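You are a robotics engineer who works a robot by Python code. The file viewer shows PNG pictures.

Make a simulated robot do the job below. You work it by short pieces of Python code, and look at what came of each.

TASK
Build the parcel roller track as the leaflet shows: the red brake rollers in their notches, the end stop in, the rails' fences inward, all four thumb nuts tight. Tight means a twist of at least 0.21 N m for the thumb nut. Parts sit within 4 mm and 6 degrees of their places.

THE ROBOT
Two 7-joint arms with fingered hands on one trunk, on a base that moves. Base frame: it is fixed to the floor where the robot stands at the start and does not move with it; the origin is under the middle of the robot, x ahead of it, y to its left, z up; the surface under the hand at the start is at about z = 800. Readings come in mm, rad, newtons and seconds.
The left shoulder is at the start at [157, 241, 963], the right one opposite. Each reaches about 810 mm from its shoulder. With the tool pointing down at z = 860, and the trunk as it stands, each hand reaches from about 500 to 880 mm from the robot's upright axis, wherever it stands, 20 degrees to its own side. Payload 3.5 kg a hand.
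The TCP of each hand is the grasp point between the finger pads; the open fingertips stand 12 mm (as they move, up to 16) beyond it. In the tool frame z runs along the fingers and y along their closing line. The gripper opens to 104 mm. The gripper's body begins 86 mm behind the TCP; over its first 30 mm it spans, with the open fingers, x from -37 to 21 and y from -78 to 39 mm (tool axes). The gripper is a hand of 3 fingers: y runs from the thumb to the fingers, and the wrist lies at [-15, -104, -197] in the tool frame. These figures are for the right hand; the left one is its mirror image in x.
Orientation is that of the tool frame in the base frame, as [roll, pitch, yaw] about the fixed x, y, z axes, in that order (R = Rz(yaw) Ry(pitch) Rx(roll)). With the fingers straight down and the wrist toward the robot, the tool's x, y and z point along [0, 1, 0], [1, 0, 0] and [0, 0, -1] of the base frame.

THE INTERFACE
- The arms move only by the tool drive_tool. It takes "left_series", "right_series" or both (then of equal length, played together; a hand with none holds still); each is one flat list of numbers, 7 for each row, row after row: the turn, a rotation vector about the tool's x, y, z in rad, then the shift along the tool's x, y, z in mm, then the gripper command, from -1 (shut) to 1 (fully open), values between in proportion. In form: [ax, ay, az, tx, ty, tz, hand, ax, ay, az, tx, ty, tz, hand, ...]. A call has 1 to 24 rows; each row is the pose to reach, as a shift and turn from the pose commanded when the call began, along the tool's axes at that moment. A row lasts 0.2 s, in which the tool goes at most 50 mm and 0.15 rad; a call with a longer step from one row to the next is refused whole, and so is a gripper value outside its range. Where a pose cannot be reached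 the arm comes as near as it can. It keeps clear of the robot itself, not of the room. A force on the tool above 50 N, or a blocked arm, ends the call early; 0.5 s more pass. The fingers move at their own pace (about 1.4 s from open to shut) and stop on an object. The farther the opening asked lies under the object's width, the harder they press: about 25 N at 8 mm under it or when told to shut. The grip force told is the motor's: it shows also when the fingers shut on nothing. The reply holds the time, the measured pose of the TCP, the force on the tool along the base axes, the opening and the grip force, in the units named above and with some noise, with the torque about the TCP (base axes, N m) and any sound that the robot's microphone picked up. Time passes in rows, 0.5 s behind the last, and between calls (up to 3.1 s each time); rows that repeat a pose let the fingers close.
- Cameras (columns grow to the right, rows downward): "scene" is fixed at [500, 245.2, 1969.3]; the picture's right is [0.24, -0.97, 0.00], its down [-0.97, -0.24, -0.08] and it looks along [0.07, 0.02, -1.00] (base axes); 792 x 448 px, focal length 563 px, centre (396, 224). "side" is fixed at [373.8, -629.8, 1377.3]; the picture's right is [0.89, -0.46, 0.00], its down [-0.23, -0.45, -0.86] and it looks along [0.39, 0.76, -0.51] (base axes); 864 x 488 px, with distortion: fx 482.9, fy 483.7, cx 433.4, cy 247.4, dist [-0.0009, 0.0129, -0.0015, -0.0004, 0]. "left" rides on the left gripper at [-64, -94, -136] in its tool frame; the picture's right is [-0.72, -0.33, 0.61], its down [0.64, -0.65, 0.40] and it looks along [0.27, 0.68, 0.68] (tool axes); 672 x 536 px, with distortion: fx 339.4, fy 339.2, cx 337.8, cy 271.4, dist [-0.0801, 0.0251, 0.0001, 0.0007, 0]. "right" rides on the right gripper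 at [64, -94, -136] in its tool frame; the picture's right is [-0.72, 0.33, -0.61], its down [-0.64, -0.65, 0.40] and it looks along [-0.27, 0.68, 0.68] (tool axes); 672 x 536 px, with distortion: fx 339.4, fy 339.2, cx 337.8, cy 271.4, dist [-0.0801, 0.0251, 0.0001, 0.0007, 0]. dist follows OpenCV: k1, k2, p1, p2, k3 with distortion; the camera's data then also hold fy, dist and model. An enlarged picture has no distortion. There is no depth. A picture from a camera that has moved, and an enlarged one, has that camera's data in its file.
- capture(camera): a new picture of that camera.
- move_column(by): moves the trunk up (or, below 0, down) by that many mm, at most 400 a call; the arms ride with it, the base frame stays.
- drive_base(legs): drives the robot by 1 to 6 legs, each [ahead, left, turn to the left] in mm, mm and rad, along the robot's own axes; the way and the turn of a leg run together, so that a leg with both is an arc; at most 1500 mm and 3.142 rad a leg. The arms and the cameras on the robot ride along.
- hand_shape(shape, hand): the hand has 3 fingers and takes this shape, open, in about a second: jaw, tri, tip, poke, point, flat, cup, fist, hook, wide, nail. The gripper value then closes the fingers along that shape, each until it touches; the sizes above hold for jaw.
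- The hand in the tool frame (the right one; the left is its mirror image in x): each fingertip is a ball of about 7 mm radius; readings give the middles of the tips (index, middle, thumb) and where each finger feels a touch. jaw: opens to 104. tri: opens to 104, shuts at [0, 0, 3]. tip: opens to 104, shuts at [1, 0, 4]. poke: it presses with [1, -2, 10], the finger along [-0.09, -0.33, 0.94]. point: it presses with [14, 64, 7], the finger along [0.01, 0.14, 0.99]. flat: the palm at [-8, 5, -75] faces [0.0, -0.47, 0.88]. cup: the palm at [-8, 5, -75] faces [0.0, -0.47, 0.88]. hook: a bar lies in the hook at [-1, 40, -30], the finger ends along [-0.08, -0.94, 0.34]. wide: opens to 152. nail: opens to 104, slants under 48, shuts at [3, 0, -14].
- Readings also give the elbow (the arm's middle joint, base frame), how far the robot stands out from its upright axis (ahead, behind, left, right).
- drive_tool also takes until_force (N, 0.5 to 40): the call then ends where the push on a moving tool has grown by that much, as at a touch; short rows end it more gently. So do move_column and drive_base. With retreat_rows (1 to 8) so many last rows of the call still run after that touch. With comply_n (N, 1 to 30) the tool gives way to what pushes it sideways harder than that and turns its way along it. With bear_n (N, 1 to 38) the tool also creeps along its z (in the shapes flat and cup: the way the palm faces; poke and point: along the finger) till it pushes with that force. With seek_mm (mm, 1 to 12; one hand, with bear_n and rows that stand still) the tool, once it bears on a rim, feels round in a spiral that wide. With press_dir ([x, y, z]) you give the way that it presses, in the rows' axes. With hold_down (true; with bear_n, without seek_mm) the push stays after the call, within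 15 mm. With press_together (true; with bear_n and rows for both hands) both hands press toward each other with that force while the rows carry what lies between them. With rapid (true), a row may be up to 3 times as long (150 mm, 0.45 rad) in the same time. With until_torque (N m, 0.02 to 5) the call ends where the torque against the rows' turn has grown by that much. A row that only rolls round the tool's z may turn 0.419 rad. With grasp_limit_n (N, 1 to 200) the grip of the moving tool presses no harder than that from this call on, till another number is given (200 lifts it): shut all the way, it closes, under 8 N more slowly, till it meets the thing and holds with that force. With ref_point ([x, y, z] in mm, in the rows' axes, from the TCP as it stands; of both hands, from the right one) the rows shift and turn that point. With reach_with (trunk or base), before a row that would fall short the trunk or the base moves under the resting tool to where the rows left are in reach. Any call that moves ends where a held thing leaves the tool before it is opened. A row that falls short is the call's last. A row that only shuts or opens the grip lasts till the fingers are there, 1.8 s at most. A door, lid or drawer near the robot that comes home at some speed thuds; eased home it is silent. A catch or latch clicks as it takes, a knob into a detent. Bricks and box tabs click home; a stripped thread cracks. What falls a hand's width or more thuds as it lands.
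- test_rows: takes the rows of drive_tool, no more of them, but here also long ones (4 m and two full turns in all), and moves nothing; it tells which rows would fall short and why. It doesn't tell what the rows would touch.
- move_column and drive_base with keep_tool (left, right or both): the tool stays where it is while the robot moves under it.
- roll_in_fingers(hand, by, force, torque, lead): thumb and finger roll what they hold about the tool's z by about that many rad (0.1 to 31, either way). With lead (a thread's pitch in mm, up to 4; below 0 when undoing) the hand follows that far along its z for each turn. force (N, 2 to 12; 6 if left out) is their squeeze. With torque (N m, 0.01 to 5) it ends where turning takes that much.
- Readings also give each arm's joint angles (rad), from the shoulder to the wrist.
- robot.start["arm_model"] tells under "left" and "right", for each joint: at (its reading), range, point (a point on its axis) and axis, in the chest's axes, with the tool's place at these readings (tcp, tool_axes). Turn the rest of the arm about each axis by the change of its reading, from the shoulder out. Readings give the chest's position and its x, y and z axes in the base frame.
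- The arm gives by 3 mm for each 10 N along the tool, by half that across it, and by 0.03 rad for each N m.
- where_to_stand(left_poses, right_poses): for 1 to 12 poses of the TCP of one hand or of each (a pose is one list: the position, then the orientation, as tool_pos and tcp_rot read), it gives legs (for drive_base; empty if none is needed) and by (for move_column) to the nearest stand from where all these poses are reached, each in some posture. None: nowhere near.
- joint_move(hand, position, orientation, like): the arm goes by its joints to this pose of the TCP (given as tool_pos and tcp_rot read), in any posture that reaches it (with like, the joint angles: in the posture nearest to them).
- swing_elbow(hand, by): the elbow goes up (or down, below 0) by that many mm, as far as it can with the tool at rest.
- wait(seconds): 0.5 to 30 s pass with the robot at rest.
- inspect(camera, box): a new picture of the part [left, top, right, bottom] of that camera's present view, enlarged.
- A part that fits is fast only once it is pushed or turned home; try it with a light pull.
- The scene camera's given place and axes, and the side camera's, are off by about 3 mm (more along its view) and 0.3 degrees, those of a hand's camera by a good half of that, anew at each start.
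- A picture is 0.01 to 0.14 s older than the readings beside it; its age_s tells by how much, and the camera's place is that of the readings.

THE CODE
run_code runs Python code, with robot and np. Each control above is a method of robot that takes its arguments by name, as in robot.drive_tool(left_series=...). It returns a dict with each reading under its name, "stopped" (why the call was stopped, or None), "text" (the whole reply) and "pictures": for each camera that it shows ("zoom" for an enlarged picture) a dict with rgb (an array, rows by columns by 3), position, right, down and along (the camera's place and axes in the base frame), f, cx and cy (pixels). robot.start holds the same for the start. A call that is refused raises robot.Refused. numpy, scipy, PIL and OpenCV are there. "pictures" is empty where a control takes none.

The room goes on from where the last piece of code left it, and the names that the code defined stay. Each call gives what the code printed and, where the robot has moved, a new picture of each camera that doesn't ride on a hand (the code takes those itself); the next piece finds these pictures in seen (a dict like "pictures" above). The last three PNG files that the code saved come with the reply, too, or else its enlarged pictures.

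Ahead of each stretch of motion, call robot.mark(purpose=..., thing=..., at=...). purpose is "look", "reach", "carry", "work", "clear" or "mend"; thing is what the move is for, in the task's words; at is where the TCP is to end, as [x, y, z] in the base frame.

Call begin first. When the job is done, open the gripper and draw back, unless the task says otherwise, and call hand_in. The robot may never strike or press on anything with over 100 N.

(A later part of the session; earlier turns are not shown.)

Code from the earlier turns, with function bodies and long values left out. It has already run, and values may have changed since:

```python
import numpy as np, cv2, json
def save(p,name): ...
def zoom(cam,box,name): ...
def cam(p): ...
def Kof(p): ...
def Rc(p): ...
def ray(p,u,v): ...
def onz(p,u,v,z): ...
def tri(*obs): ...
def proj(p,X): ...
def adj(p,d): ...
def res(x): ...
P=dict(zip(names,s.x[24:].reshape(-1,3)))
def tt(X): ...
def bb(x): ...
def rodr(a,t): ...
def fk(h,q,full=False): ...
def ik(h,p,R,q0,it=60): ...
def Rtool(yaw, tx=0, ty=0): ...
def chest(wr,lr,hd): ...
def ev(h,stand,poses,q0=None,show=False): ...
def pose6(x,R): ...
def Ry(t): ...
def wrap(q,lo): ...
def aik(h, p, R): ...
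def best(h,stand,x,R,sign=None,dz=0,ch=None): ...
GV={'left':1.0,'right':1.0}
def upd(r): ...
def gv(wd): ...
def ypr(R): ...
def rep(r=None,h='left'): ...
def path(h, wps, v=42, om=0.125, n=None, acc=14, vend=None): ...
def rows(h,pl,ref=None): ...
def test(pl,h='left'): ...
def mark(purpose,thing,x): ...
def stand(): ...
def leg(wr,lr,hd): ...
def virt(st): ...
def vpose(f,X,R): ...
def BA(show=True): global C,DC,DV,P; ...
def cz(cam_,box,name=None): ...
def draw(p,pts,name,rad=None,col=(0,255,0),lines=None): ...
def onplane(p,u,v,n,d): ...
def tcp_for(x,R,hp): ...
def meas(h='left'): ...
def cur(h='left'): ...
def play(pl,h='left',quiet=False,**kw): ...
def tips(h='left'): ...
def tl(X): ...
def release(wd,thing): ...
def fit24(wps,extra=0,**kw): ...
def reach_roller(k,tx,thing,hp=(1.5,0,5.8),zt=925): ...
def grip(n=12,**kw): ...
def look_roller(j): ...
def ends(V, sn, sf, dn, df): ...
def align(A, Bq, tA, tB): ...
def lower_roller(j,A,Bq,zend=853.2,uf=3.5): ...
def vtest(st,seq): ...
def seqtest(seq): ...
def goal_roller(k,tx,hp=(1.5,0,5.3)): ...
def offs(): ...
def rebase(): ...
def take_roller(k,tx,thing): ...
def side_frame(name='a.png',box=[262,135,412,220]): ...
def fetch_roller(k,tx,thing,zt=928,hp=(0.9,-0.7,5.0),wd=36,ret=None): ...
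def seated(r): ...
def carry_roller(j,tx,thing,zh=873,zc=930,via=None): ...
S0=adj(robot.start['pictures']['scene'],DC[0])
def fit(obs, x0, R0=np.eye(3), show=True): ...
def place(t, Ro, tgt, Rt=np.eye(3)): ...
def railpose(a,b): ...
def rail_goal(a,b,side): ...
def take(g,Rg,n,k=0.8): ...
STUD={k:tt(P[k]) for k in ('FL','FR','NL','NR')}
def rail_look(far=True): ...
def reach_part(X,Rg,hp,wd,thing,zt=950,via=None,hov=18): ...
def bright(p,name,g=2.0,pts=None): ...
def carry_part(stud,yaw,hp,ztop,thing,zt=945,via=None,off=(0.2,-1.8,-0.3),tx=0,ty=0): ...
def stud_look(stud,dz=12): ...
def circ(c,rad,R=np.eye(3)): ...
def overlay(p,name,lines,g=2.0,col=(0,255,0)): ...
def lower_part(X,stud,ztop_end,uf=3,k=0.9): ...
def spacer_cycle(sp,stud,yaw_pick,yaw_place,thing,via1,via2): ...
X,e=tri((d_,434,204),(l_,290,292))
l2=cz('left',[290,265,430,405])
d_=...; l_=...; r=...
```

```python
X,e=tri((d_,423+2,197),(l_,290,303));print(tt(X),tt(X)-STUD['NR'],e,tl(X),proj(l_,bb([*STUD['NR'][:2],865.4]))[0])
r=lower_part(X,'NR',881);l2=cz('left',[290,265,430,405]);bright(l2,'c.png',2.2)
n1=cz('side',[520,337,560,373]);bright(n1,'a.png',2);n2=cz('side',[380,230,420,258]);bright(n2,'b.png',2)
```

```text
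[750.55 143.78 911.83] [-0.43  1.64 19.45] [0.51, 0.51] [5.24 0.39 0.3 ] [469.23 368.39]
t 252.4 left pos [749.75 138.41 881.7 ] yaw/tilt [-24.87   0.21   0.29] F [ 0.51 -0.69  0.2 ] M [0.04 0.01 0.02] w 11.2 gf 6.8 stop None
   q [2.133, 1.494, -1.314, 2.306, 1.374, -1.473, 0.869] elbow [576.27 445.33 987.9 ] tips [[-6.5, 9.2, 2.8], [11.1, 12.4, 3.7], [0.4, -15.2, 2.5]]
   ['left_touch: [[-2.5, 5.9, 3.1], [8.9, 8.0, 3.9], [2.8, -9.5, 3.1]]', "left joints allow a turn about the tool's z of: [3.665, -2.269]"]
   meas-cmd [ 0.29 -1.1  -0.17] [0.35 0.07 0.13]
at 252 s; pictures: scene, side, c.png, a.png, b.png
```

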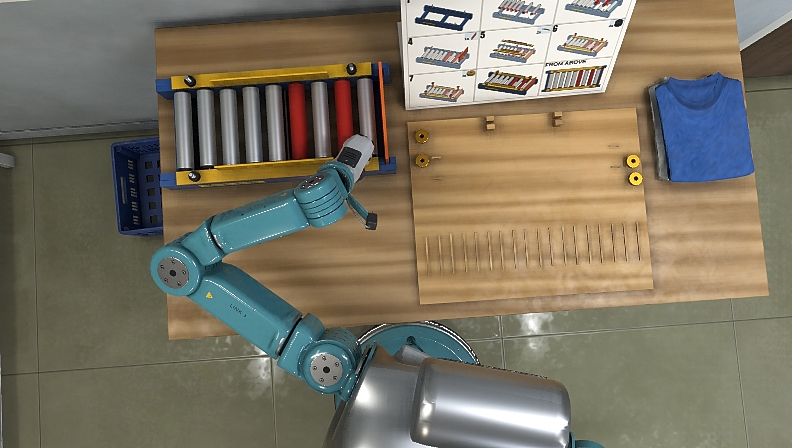

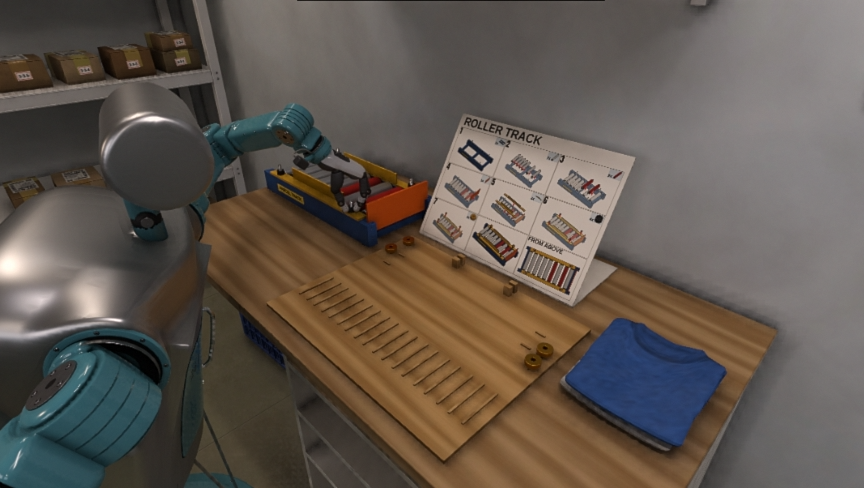

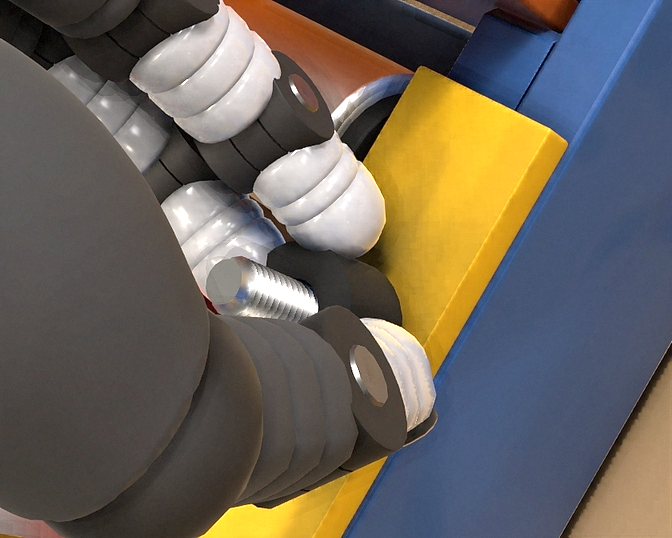

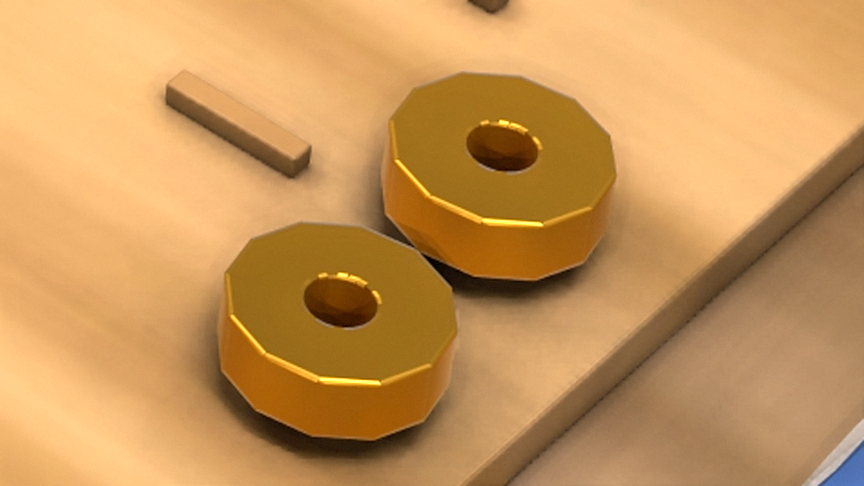

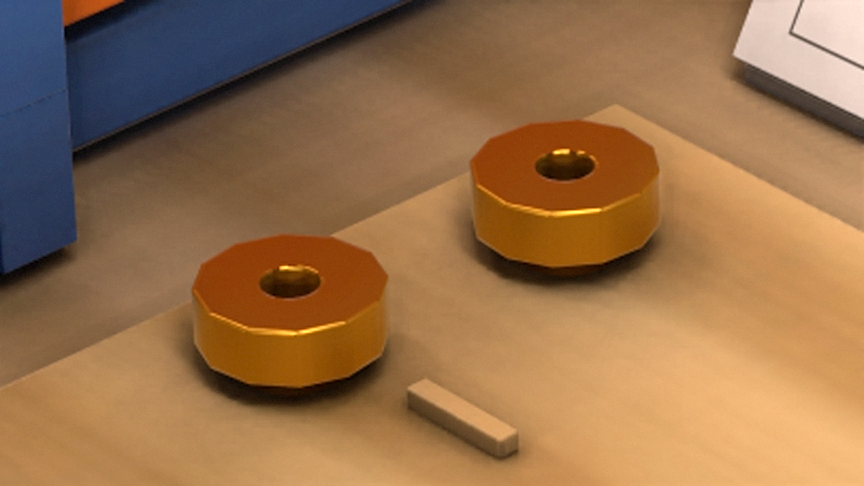

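```python
r=release(25,'fourth spacer')
c=tt(cur()[0]);Rg=Rtool(-42);n2p=tt(P['nut2'])
mark('reach','first thumb nut',n2p)
pl=path('left',[(c+[0,0,60],None,None,25),([n2p[0]-12,n2p[1]+10,945],Rg,gv(60))],v=30,acc=9,vend=8);r=play(pl)
r=upd(robot.hand_shape(shape='tip',hand='left'));GV['left']=1.0;rep(r)
side_frame('a.png',[255,130,445,250]);cz('left',[0,0,672,536],'b.png');
```

```text
t 255.9 left pos [748.91  21.48 944.5 ] yaw/tilt [-41.77  -0.09   0.46] F [ 0.01 -0.63 -0.3 ] M [-0.   -0.01  0.02] w 60.1 gf 0.0 stop None
   q [2.267, 1.089, -1.319, 2.059, 1.497, -1.497, 0.757] elbow [ 651.47  352.65 1028.2 ] tips [[-5.5, 36.6, 4.1], [10.7, 37.5, 4.1], [-0.6, -38.5, 3.6]]
   ["left joints allow a turn about the tool's z of: [2.618, -2.793]"]
   meas-cmd [ 1.47 -2.34 -0.5 ] [ 0.28 -0.37  0.23]
t 256.8 left pos [748.88  21.7  944.4 ] yaw/tilt [-41.77  -0.09   0.4 ] F [0.15 0.48 0.5 ] M [-0.01  0.    0.  ] w 89.8 gf 0.0 stop None
   q [2.265, 1.091, -1.319, 2.059, 1.497, -1.497, 0.757] elbow [ 649.59  356.61 1028.  ] tips [[-0.1, 58.2, 2.9], [9.1, -4.1, -42.3], [-0.3, -58.8, 0.5]]
at 259 s; pictures: scene, side, a.png, b.png
```

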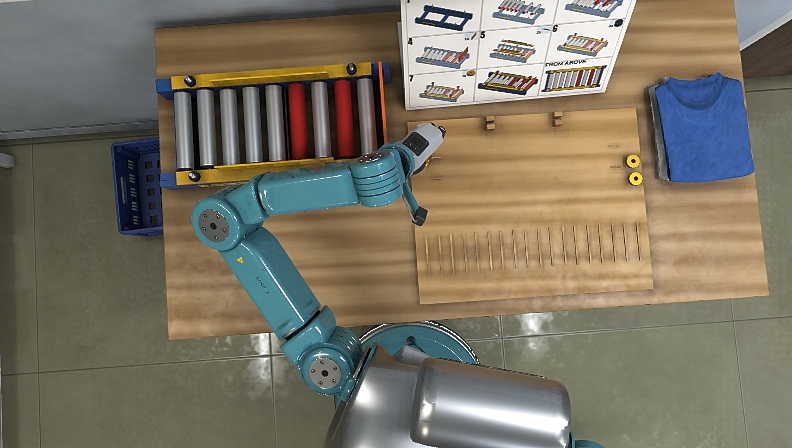

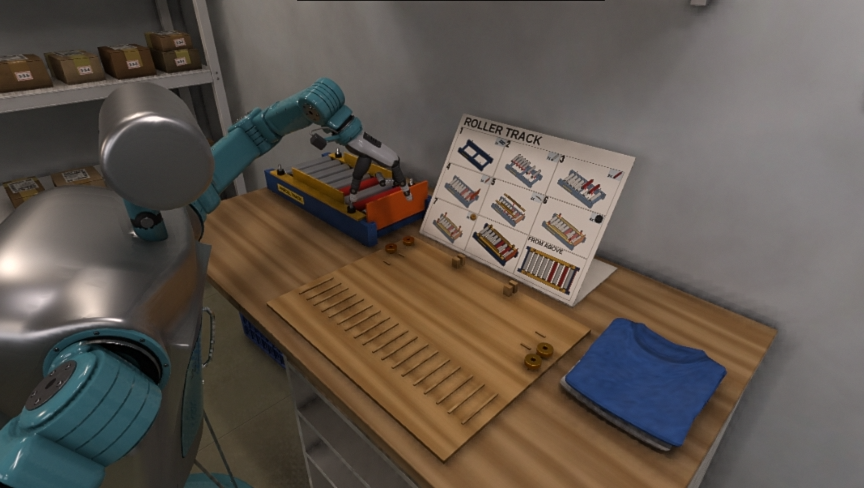

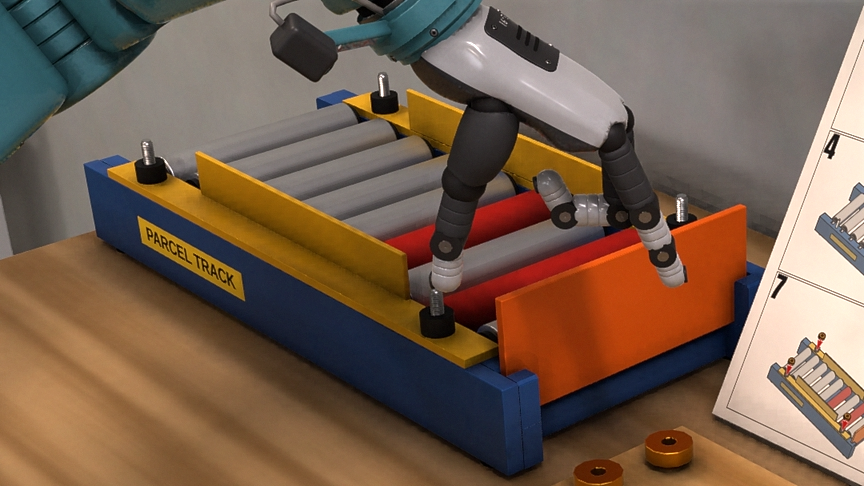

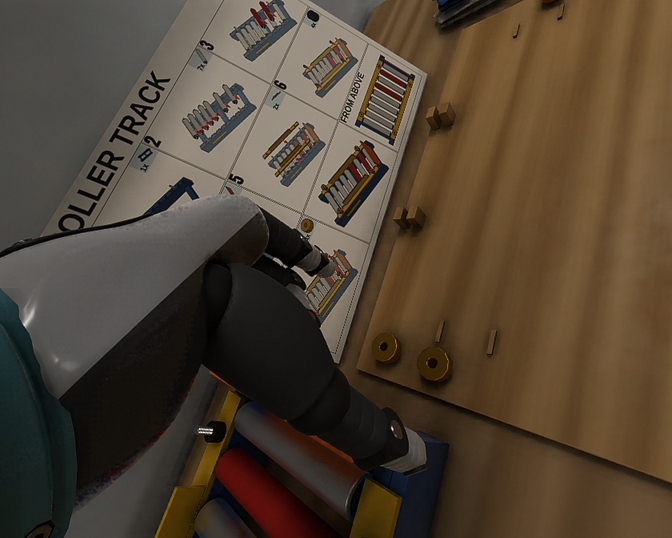

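```python
NH=np.array([0,-0.6,0.6])  # nut top centre in the hand
g=tcp_for(n2p,Rg,NH)
pl=path('left',[(g+[-3,2,70],Rg,gv(42),10),(g+[0,0,22],Rg,gv(40))],v=22,acc=8,vend=5);r=play(pl)
q=cz('left',[290,265,450,425]);bright(q,'a.png',1.8,np.r_[tips(),[P['nut2']]]);bright(cz('side',[360,205,430,262]),'b.png',1.6,np.r_[tips(),[P['nut2']]])
```

```text
t 262.9 left pos [759.84  12.   842.8 ] yaw/tilt [-41.77  -0.09   0.46] F [-0.03  0.22  0.2 ] M [-0.02  0.01 -0.03] w 40.5 gf 0.1 stop None
   q [2.035, 1.134, -1.407, 2.154, 1.257, -1.302, 0.826] elbow [653.05 360.54 986.5 ] tips [[0.0, 27.0, 3.9], [8.7, -4.2, -47.5], [0.8, -27.4, 3.3]]
   ["left joints allow a turn about the tool's z of: [3.491, -2.618]"]
   meas-cmd [-0.05 -1.43 -1.1 ] [ 0.28 -0.37  0.23]
at 263 s; pictures: scene, side, a.png, b.png
```

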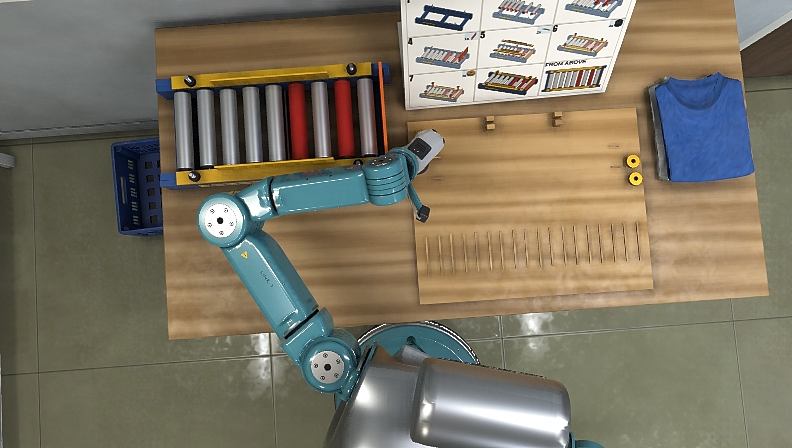

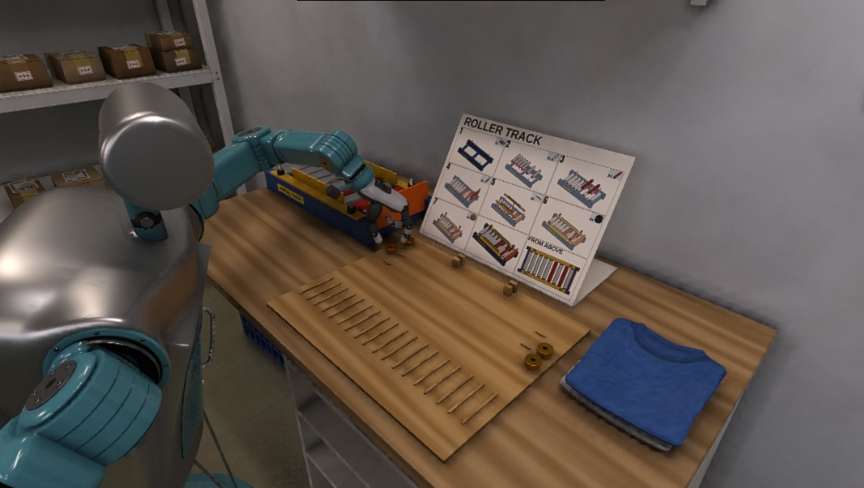

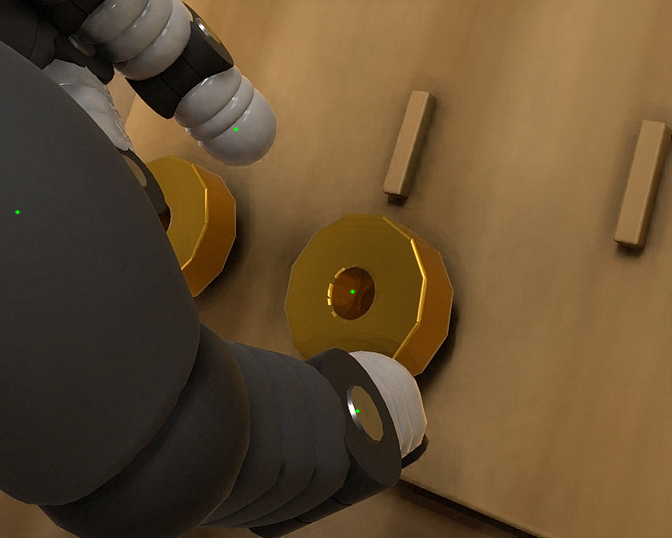

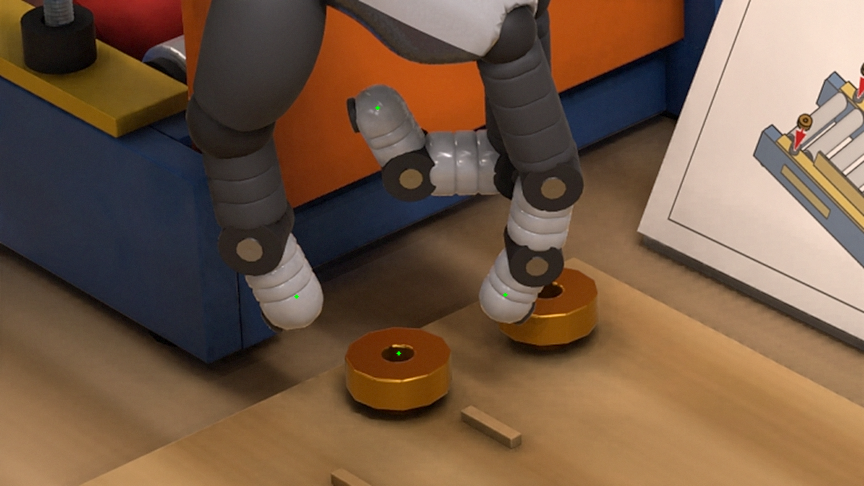

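```python
r=take(g+[0,0,-0.6],Rg,10,k=0.9)
if r['left_finger_force']<5: r=upd(robot.wait(seconds=0.6));rep(r)
print(tl(P['nut2']))
q=cz('left',[290,265,430,405]);bright(q,'a.png',1.8,[P['nut2']]);q2=cz('side',[369,232,413,257]);bright(q2,'b.png',1.6,[P['nut2']])
```

```text
t 265.8 left pos [761.07  12.23 820.8 ] yaw/tilt [-41.77   0.03  -0.23] F [0.22 0.03 0.5 ] M [-0.01  0.01  0.  ] w 22.3 gf 9.6 stop None
   q [1.981, 1.154, -1.422, 2.166, 1.213, -1.251, 0.834] elbow [650.17 366.29 978.1 ] tips [[-1.1, 18.3, 4.0], [8.6, -2.9, -52.5], [0.0, -19.6, 2.8]]
   ['left_mean force: [-0.1, -0.17, 0.08]', 'left_touch: [[-0.4, 13.6, 4.2], -, [-1.9, -14.4, 2.9]]', 'right_mean force: [0.06, -0.19, -0.1]', "left joints allow a turn about the tool's z of: [3.491, -2.618]"]
   meas-cmd [ 1.13 -2.48 -1.49] [ 0.11 -0.16  0.43]
[ 0.11 -2.27 -0.5 ]
at 266 s; pictures: scene, side, a.png, b.png
```

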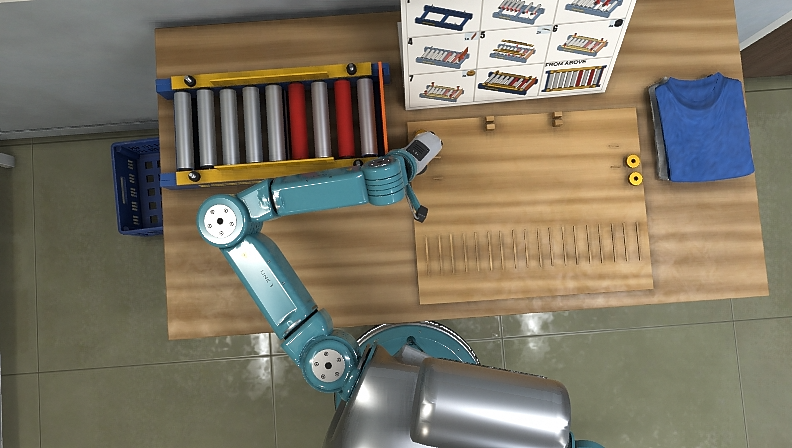

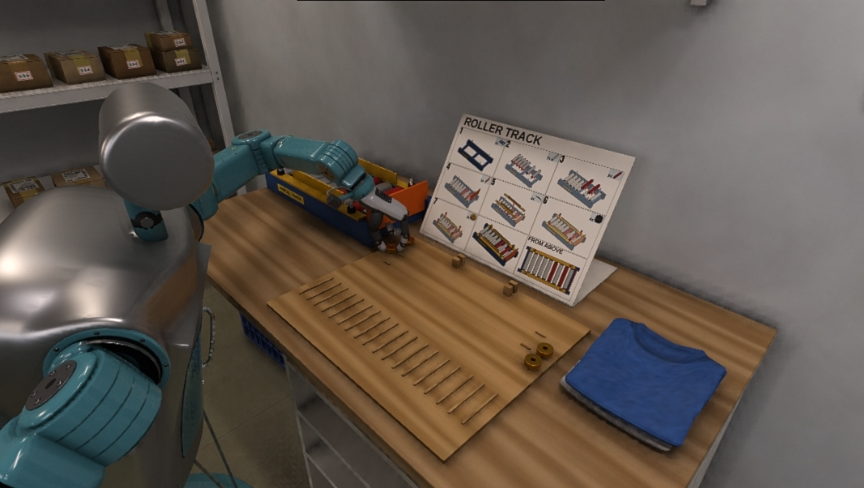

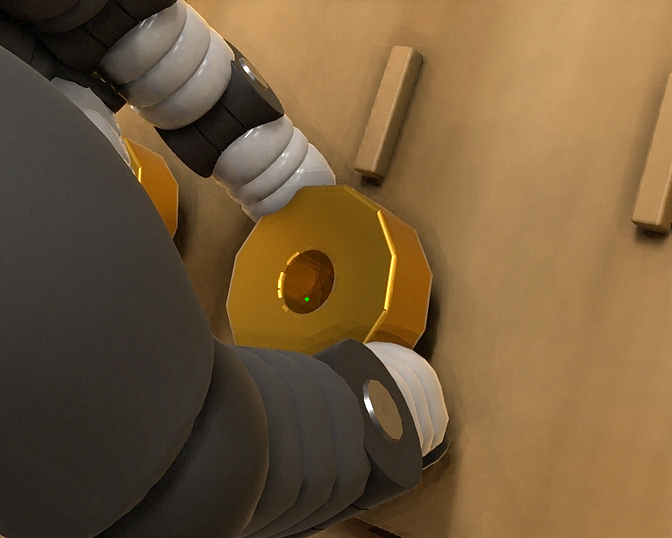

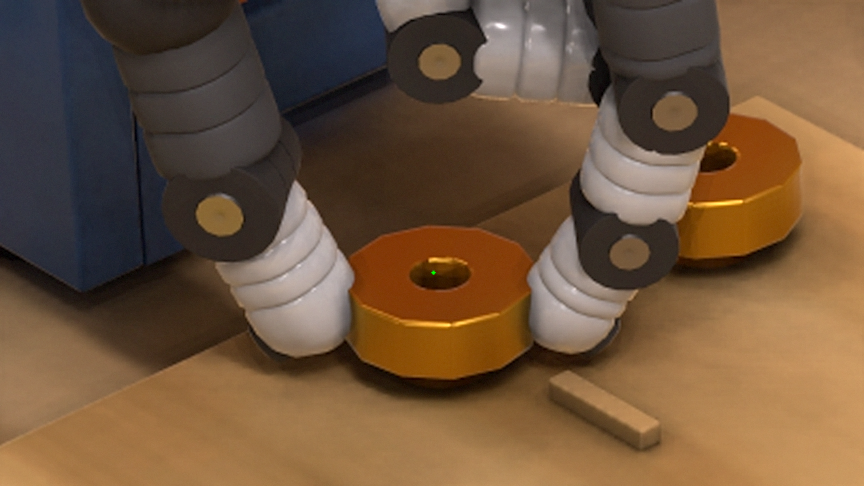

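```python
X,e=tri((q,307,281),(q2,440,273));NHc=tl(X);print(NHc,e)
def carry_nut(stud,yaw,hp,thing,via=None,zt=948,off=(-0.3,-1.6,-0.3),ztop=913,b0=35):
    Rp=Rtool(yaw);hv=tcp_for([*STUD[stud][:2],ztop],Rp,hp)-off;c=tt(cur()[0])
    wps=[([c[0],c[1],zt+3],None,None,b0)]+([([*via,zt],Rp,None,90)] if via else [])+[([hv[0],hv[1],zt],Rp,None,25),(hv,Rp)]
    pl=fit24(wps,v=38,vend=5);t=robot.test_rows(left_series=rows('left',pl[:24]))['text']
    if not t.startswith('every'): print(t);return
    mark('carry',thing,hv-[0,0,7]);return play(pl)
r=carry_nut('NL',-15,NHc,'thumb nut to the near left stud')
if r: d_,l_=stud_look('NL')
```

```text
[-1.66 -1.08 -1.55] [0.21, 0.21]
t 270.5 left pos [753.36 465.1  912.8 ] yaw/tilt [-14.84  -0.21   0.46] F [-1.18  0.59 -0.9 ] M [-0.   -0.01  0.01] w 22.7 gf 10.0 stop None
   q [2.351, 2.035, -1.239, 1.721, 1.553, -1.621, -0.112] elbow [438.64 505.41 935.3 ] tips [[-0.2, 16.9, 4.3], [8.8, -2.2, -59.3], [1.1, -19.5, 3.6]]
   ['left_touch: [[0.7, 12.6, 3.8], -, [-0.1, -13.6, 2.7]]', "left joints allow a turn about the tool's z of: [1.047, -3.491]"]
   meas-cmd [ 0.45 -2.45  1.05] [ 0.39 -0.32  0.16]
stud px [458.62 311.69] [399.76 307.65]
at 270 s; pictures: scene, side, a.png, b.png
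```

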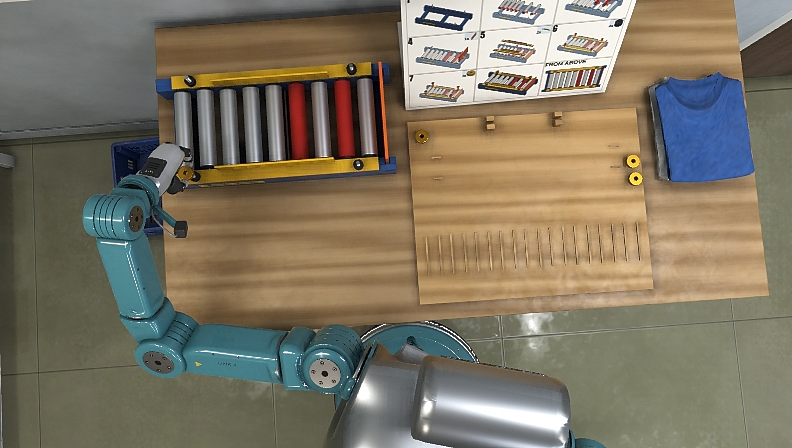

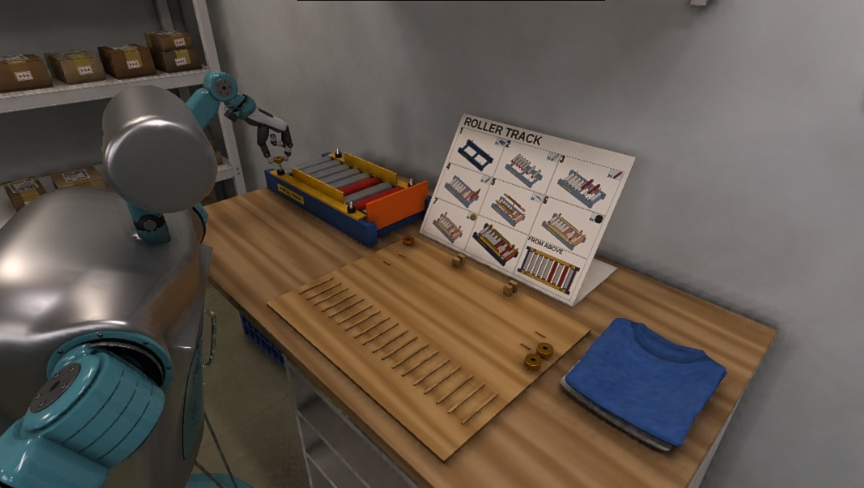

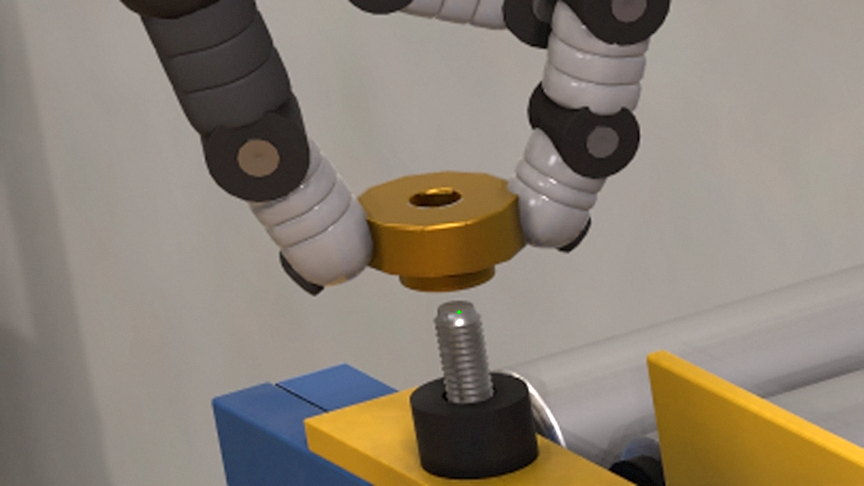

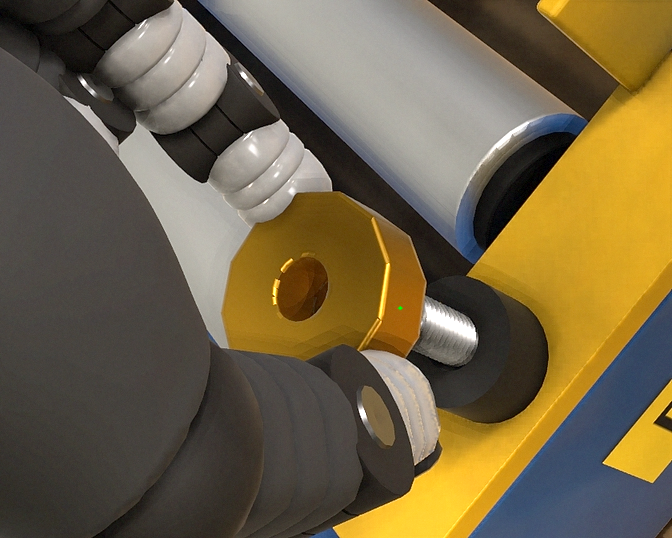

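```python
def scene_at(X,name='c.png'):
    u,v=proj(S0,X)[0];s=cz('scene',[u-22,v-12,u+22,v+13]);bright(s,name,1.3);return s
X,e=tri((d_,435+2.3,197),(l_,301,287));print(tt(X),tt(X)-STUD['NL'],e,tl(X))
x=tt(X);s=STUD['NL']
def nutlines(x,R=np.eye(3)): return [circ(x,4.3,R),circ(x,13.8,R),circ(x-R@[0,0,10],13.8,R),circ(x-R@[0,0,15],8,R)]
ln=nutlines(x)+[circ([s[0],s[1],877.4],4)]
overlay(d_,'a.png',ln,1.8);overlay(l_,'b.png',ln,2.0);s_=scene_at(X);overlay(s_,'c.png',ln,1.3)
```

```text
[752.34 468.2  911.63] [ 1.21  3.56 19.38] [0.21, 0.21] [ 2.72 -1.78  1.19]
at 270 s; pictures: a.png, b.png, c.png
```

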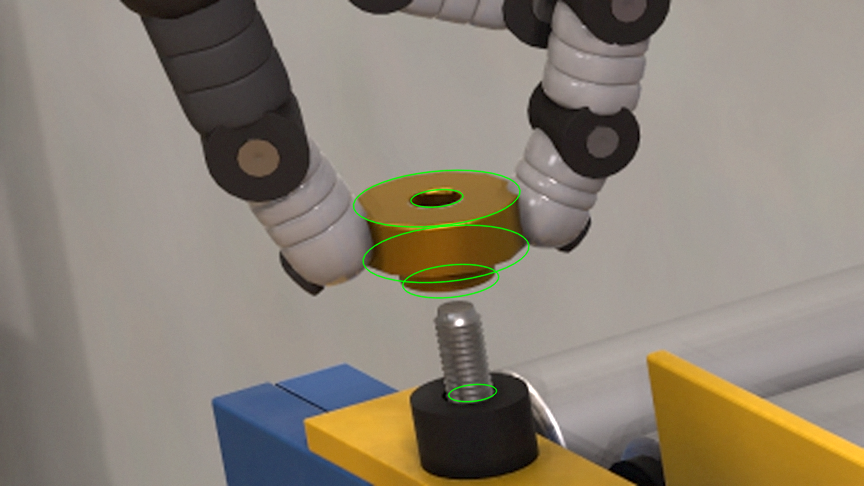

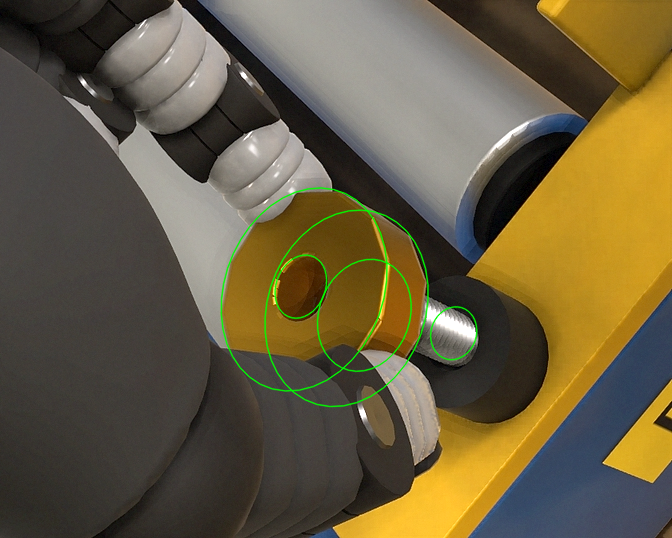

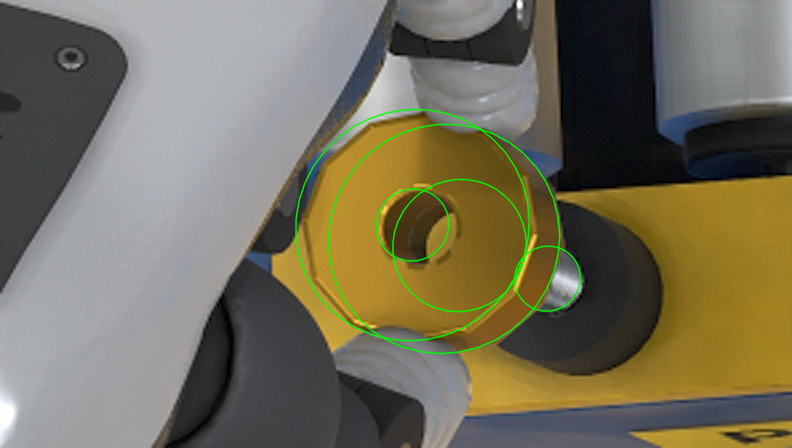

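```python
X,e=tri((d_,435+2.3,197),(l_,301,287),(s_,420,227),(s_,420,227));print(tt(X),tt(X)-STUD['NL'],e,tl(X))
def set_nut(X,stud,zend=900,uf=2.5):
    x=tt(X);c=tt(cur()[0]);m=np.r_[(STUD[stud][:2]-x[:2]),0];dz=x[2]-zend
    pl=path('left',[(c+m+[0,0,-1.5],None),(c+m+[0,0,-dz],None)],v=1.6,acc=1.0,vend=1.0)
    return play(pl,until_force=uf)
r=set_nut(X,'NL');d_,l_=stud_look('NL',8);s_=scene_at(P['NL']+[0,0,12])
```

```text
[751.97 467.5  911.87] [ 0.84  2.86 19.62] [0.24, 0.62, 0.31, 0.31] [ 1.95 -1.96  0.94]
t 272.7 left pos [750.85 463.81 900.6 ] yaw/tilt [-14.84  -0.15   0.46] F [ 0.19  0.26 -0.6 ] M [-0.02 -0.04  0.06] w 23.1 gf 10.7 stop None
   q [2.351, 2.063, -1.276, 1.754, 1.555, -1.583, -0.105] elbow [427.7  503.04 928.7 ] tips [[-0.2, 16.9, 4.3], [8.8, -2.2, -59.3], [1.1, -19.5, 3.6]]
   ['left_touch: [[1.1, 13.1, 3.2], -, [0.1, -13.6, 2.9]]', "left joints allow a turn about the tool's z of: [1.047, -3.665]"]
   meas-cmd [-1.22 -0.88  0.72] [ 0.4  -0.26  0.16]
stud px [441.92 279.69] [339.29 298.53]
at 273 s; pictures: scene, side, a.png, b.png, c.png
```

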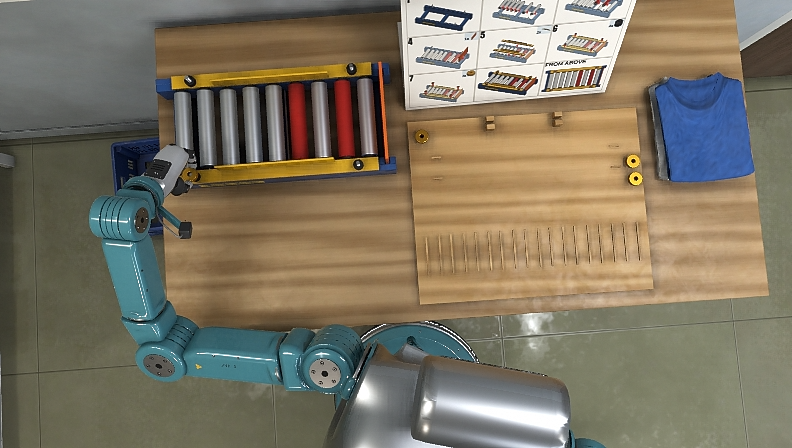

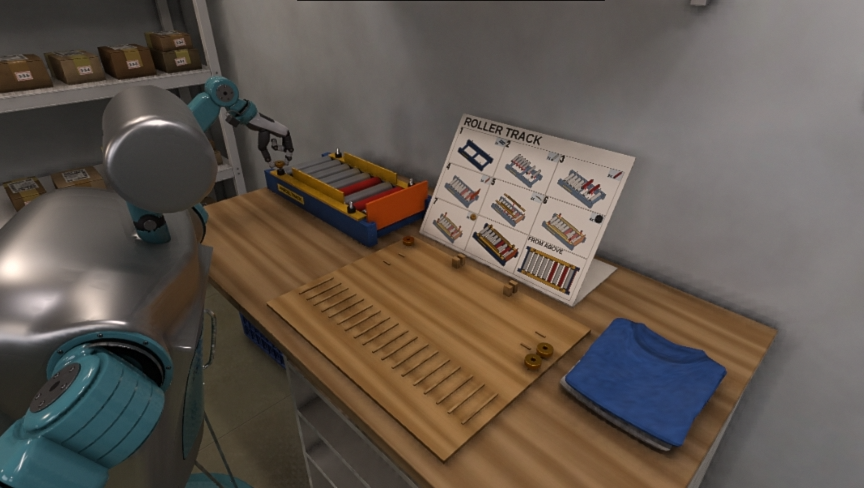

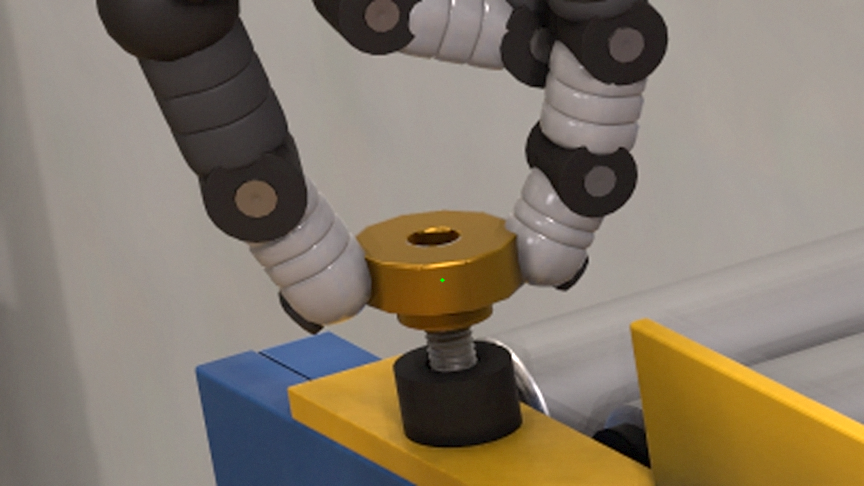

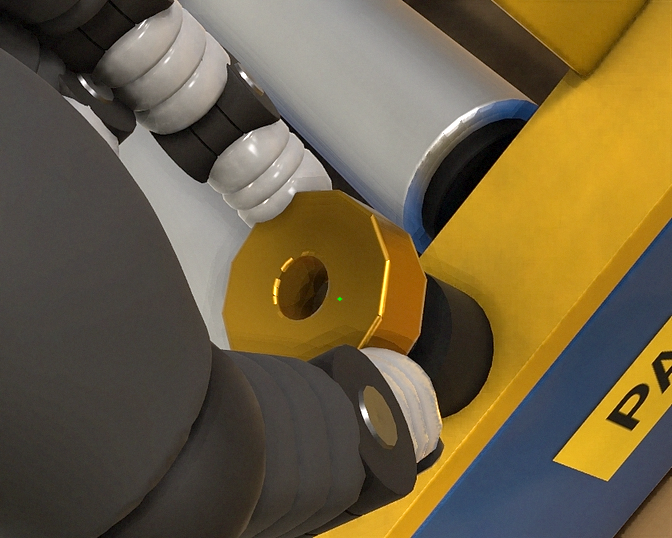

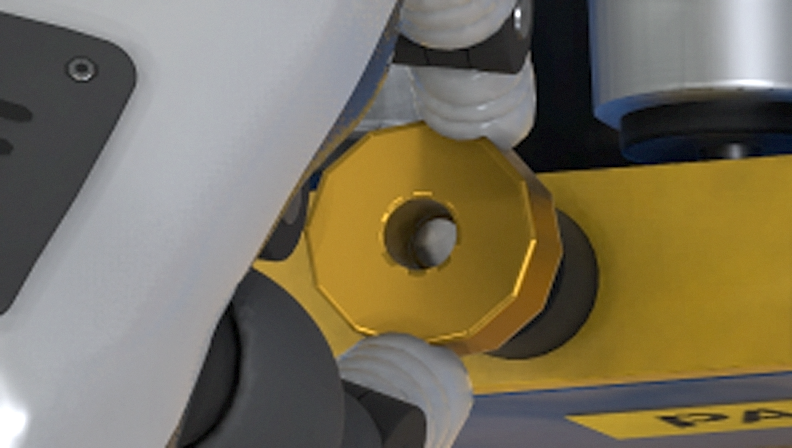

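```python
c=tt(cur()[0]);mark('carry','thumb nut to the near left stud',c-[0,0,4])
pl=path('left',[(c+[0,0,-6],None)],v=1.0,acc=1.0,vend=1.0)
r=play(pl,until_force=2.5);d_,l_=stud_look('NL',8)
```

```text
t 274.6 left pos [751.77 463.41 896.  ] yaw/tilt [-14.84  -0.21   0.46] F [0.24 1.08 0.9 ] M [ 0.01 -0.01  0.03] w 22.6 gf 10.1 stop stopped in row 7 (left hand): the force on the tool changed by as much as was asked; the commanded pose now lies on the row's line, as far along as the tool got
   q [2.351, 2.072, -1.288, 1.761, 1.555, -1.571, -0.108] elbow [426.52 503.95 928.2 ] tips [[-0.2, 16.9, 4.3], [8.8, -2.2, -59.3], [0.1, -20.8, 2.3]]
   ['left_touch: [[-0.2, 12.7, 3.8], -, [0.2, -14.2, 2.6]]', "left joints allow a turn about the tool's z of: [1.222, -3.665]", "stopped in row 7 (left hand): the force on the tool changed by as much as was asked; the commanded pose now lies on the row's line, as far along as the tool got"]
stud px [441.92 279.69] [321.66 289.55]
at 275 s; pictures: scene, side, a.png, b.png
```

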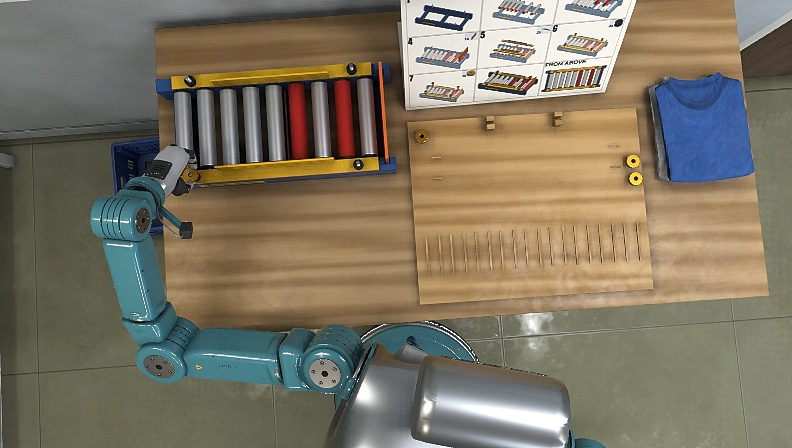

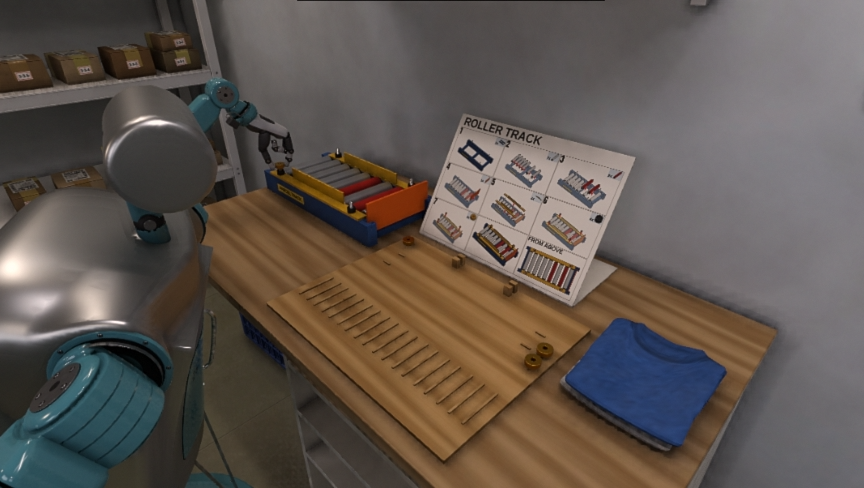

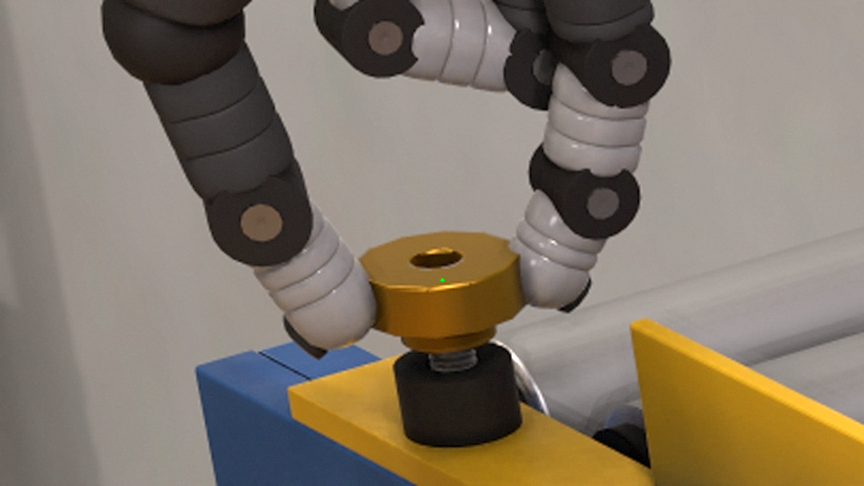

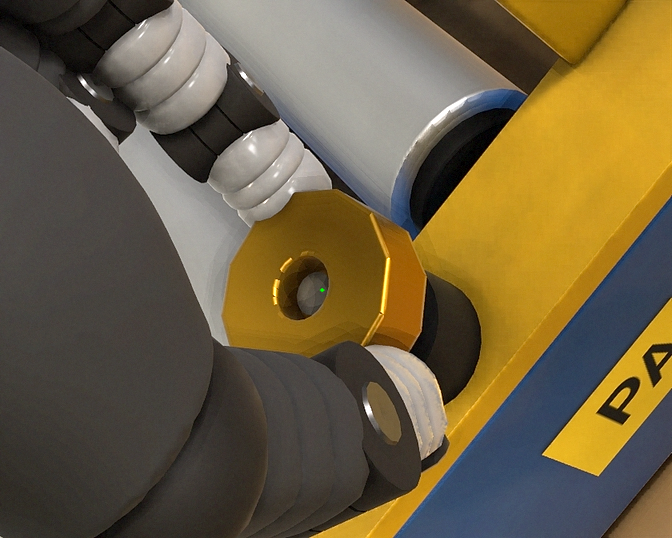

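```python
mark('work','thumb nut on the near left stud',tt(meas()[0])-[0,0,4])
r=upd(robot.roll_in_fingers(hand='left',by=6.3,lead=1.25,force=6));rep(r)
d_,l_=stud_look('NL',8);s_=scene_at(P['NL']+[0,0,12])
```

```text
t 299.0 left pos [751.05 462.8  895.3 ] yaw/tilt [-14.84  -0.21   0.46] F [-0.2   1.01 -0.3 ] M [0.02 0.05 0.  ] w 32.0 gf 0.0 stop None
   q [2.351, 2.075, -1.292, 1.766, 1.555, -1.567, -0.105] elbow [428.33 503.37 928.2 ] tips [[0.0, 21.7, 4.5], [8.0, -3.3, -51.9], [0.9, -24.5, 3.8]]
   ['fingers rolled: 6.283', 'strokes: 12']
stud px [441.92 279.69] [309.75 290.36]
at 299 s; pictures: scene, side, a.png, b.png, c.png
```

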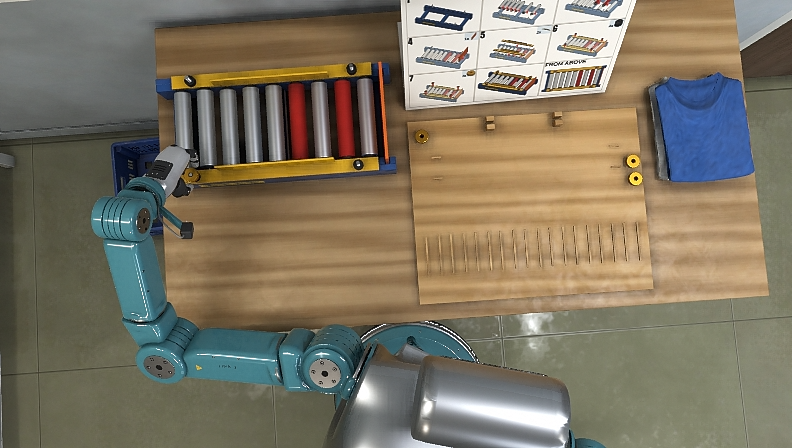

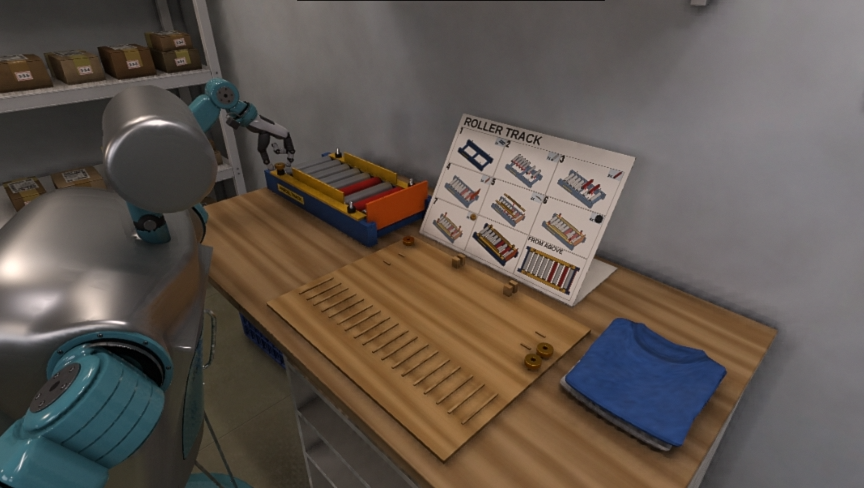

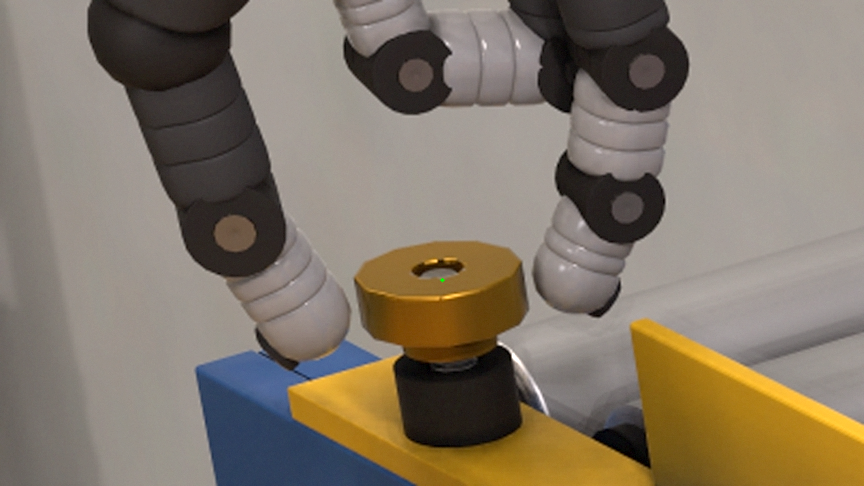

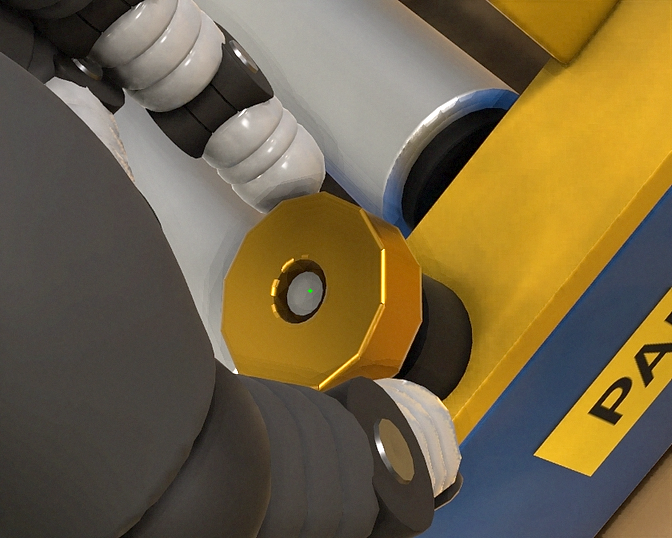

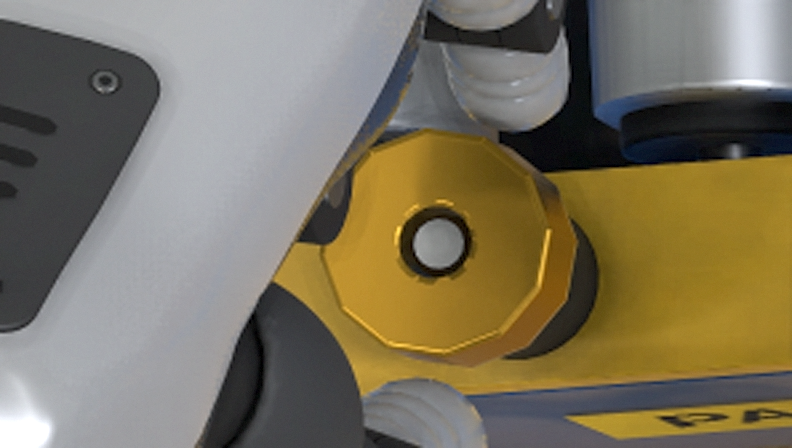

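```python
r=upd(robot.roll_in_fingers(hand='left',by=18,lead=1.6,force=8,torque=0.30));rep(r)
d_,l_=stud_look('NL',8);s_=scene_at(P['NL']+[0,0,12])
```

```text
t 360.6 left pos [750.99 462.29 894.8 ] yaw/tilt [-14.84  -0.21   0.46] F [-1.33 -0.2   0.4 ] M [0.03 0.   0.01] w 31.3 gf 0.0 stop None
   q [2.347, 2.079, -1.295, 1.766, 1.557, -1.56, -0.106] elbow [425.96 502.86 927.3 ] tips [[-5.0, 22.3, 4.5], [8.0, -3.3, -51.9], [5.1, -22.9, 3.0]]
   ['left_mean force: [0.83, 0.42, 0.22]', 'right_mean force: [-0.02, 0.07, -0.01]', 'fingers rolled: 17.68', 'strokes: 30']
stud px [441.92 279.69] [300.72 290.21]
at 361 s; pictures: scene, side, a.png, b.png, c.png
```

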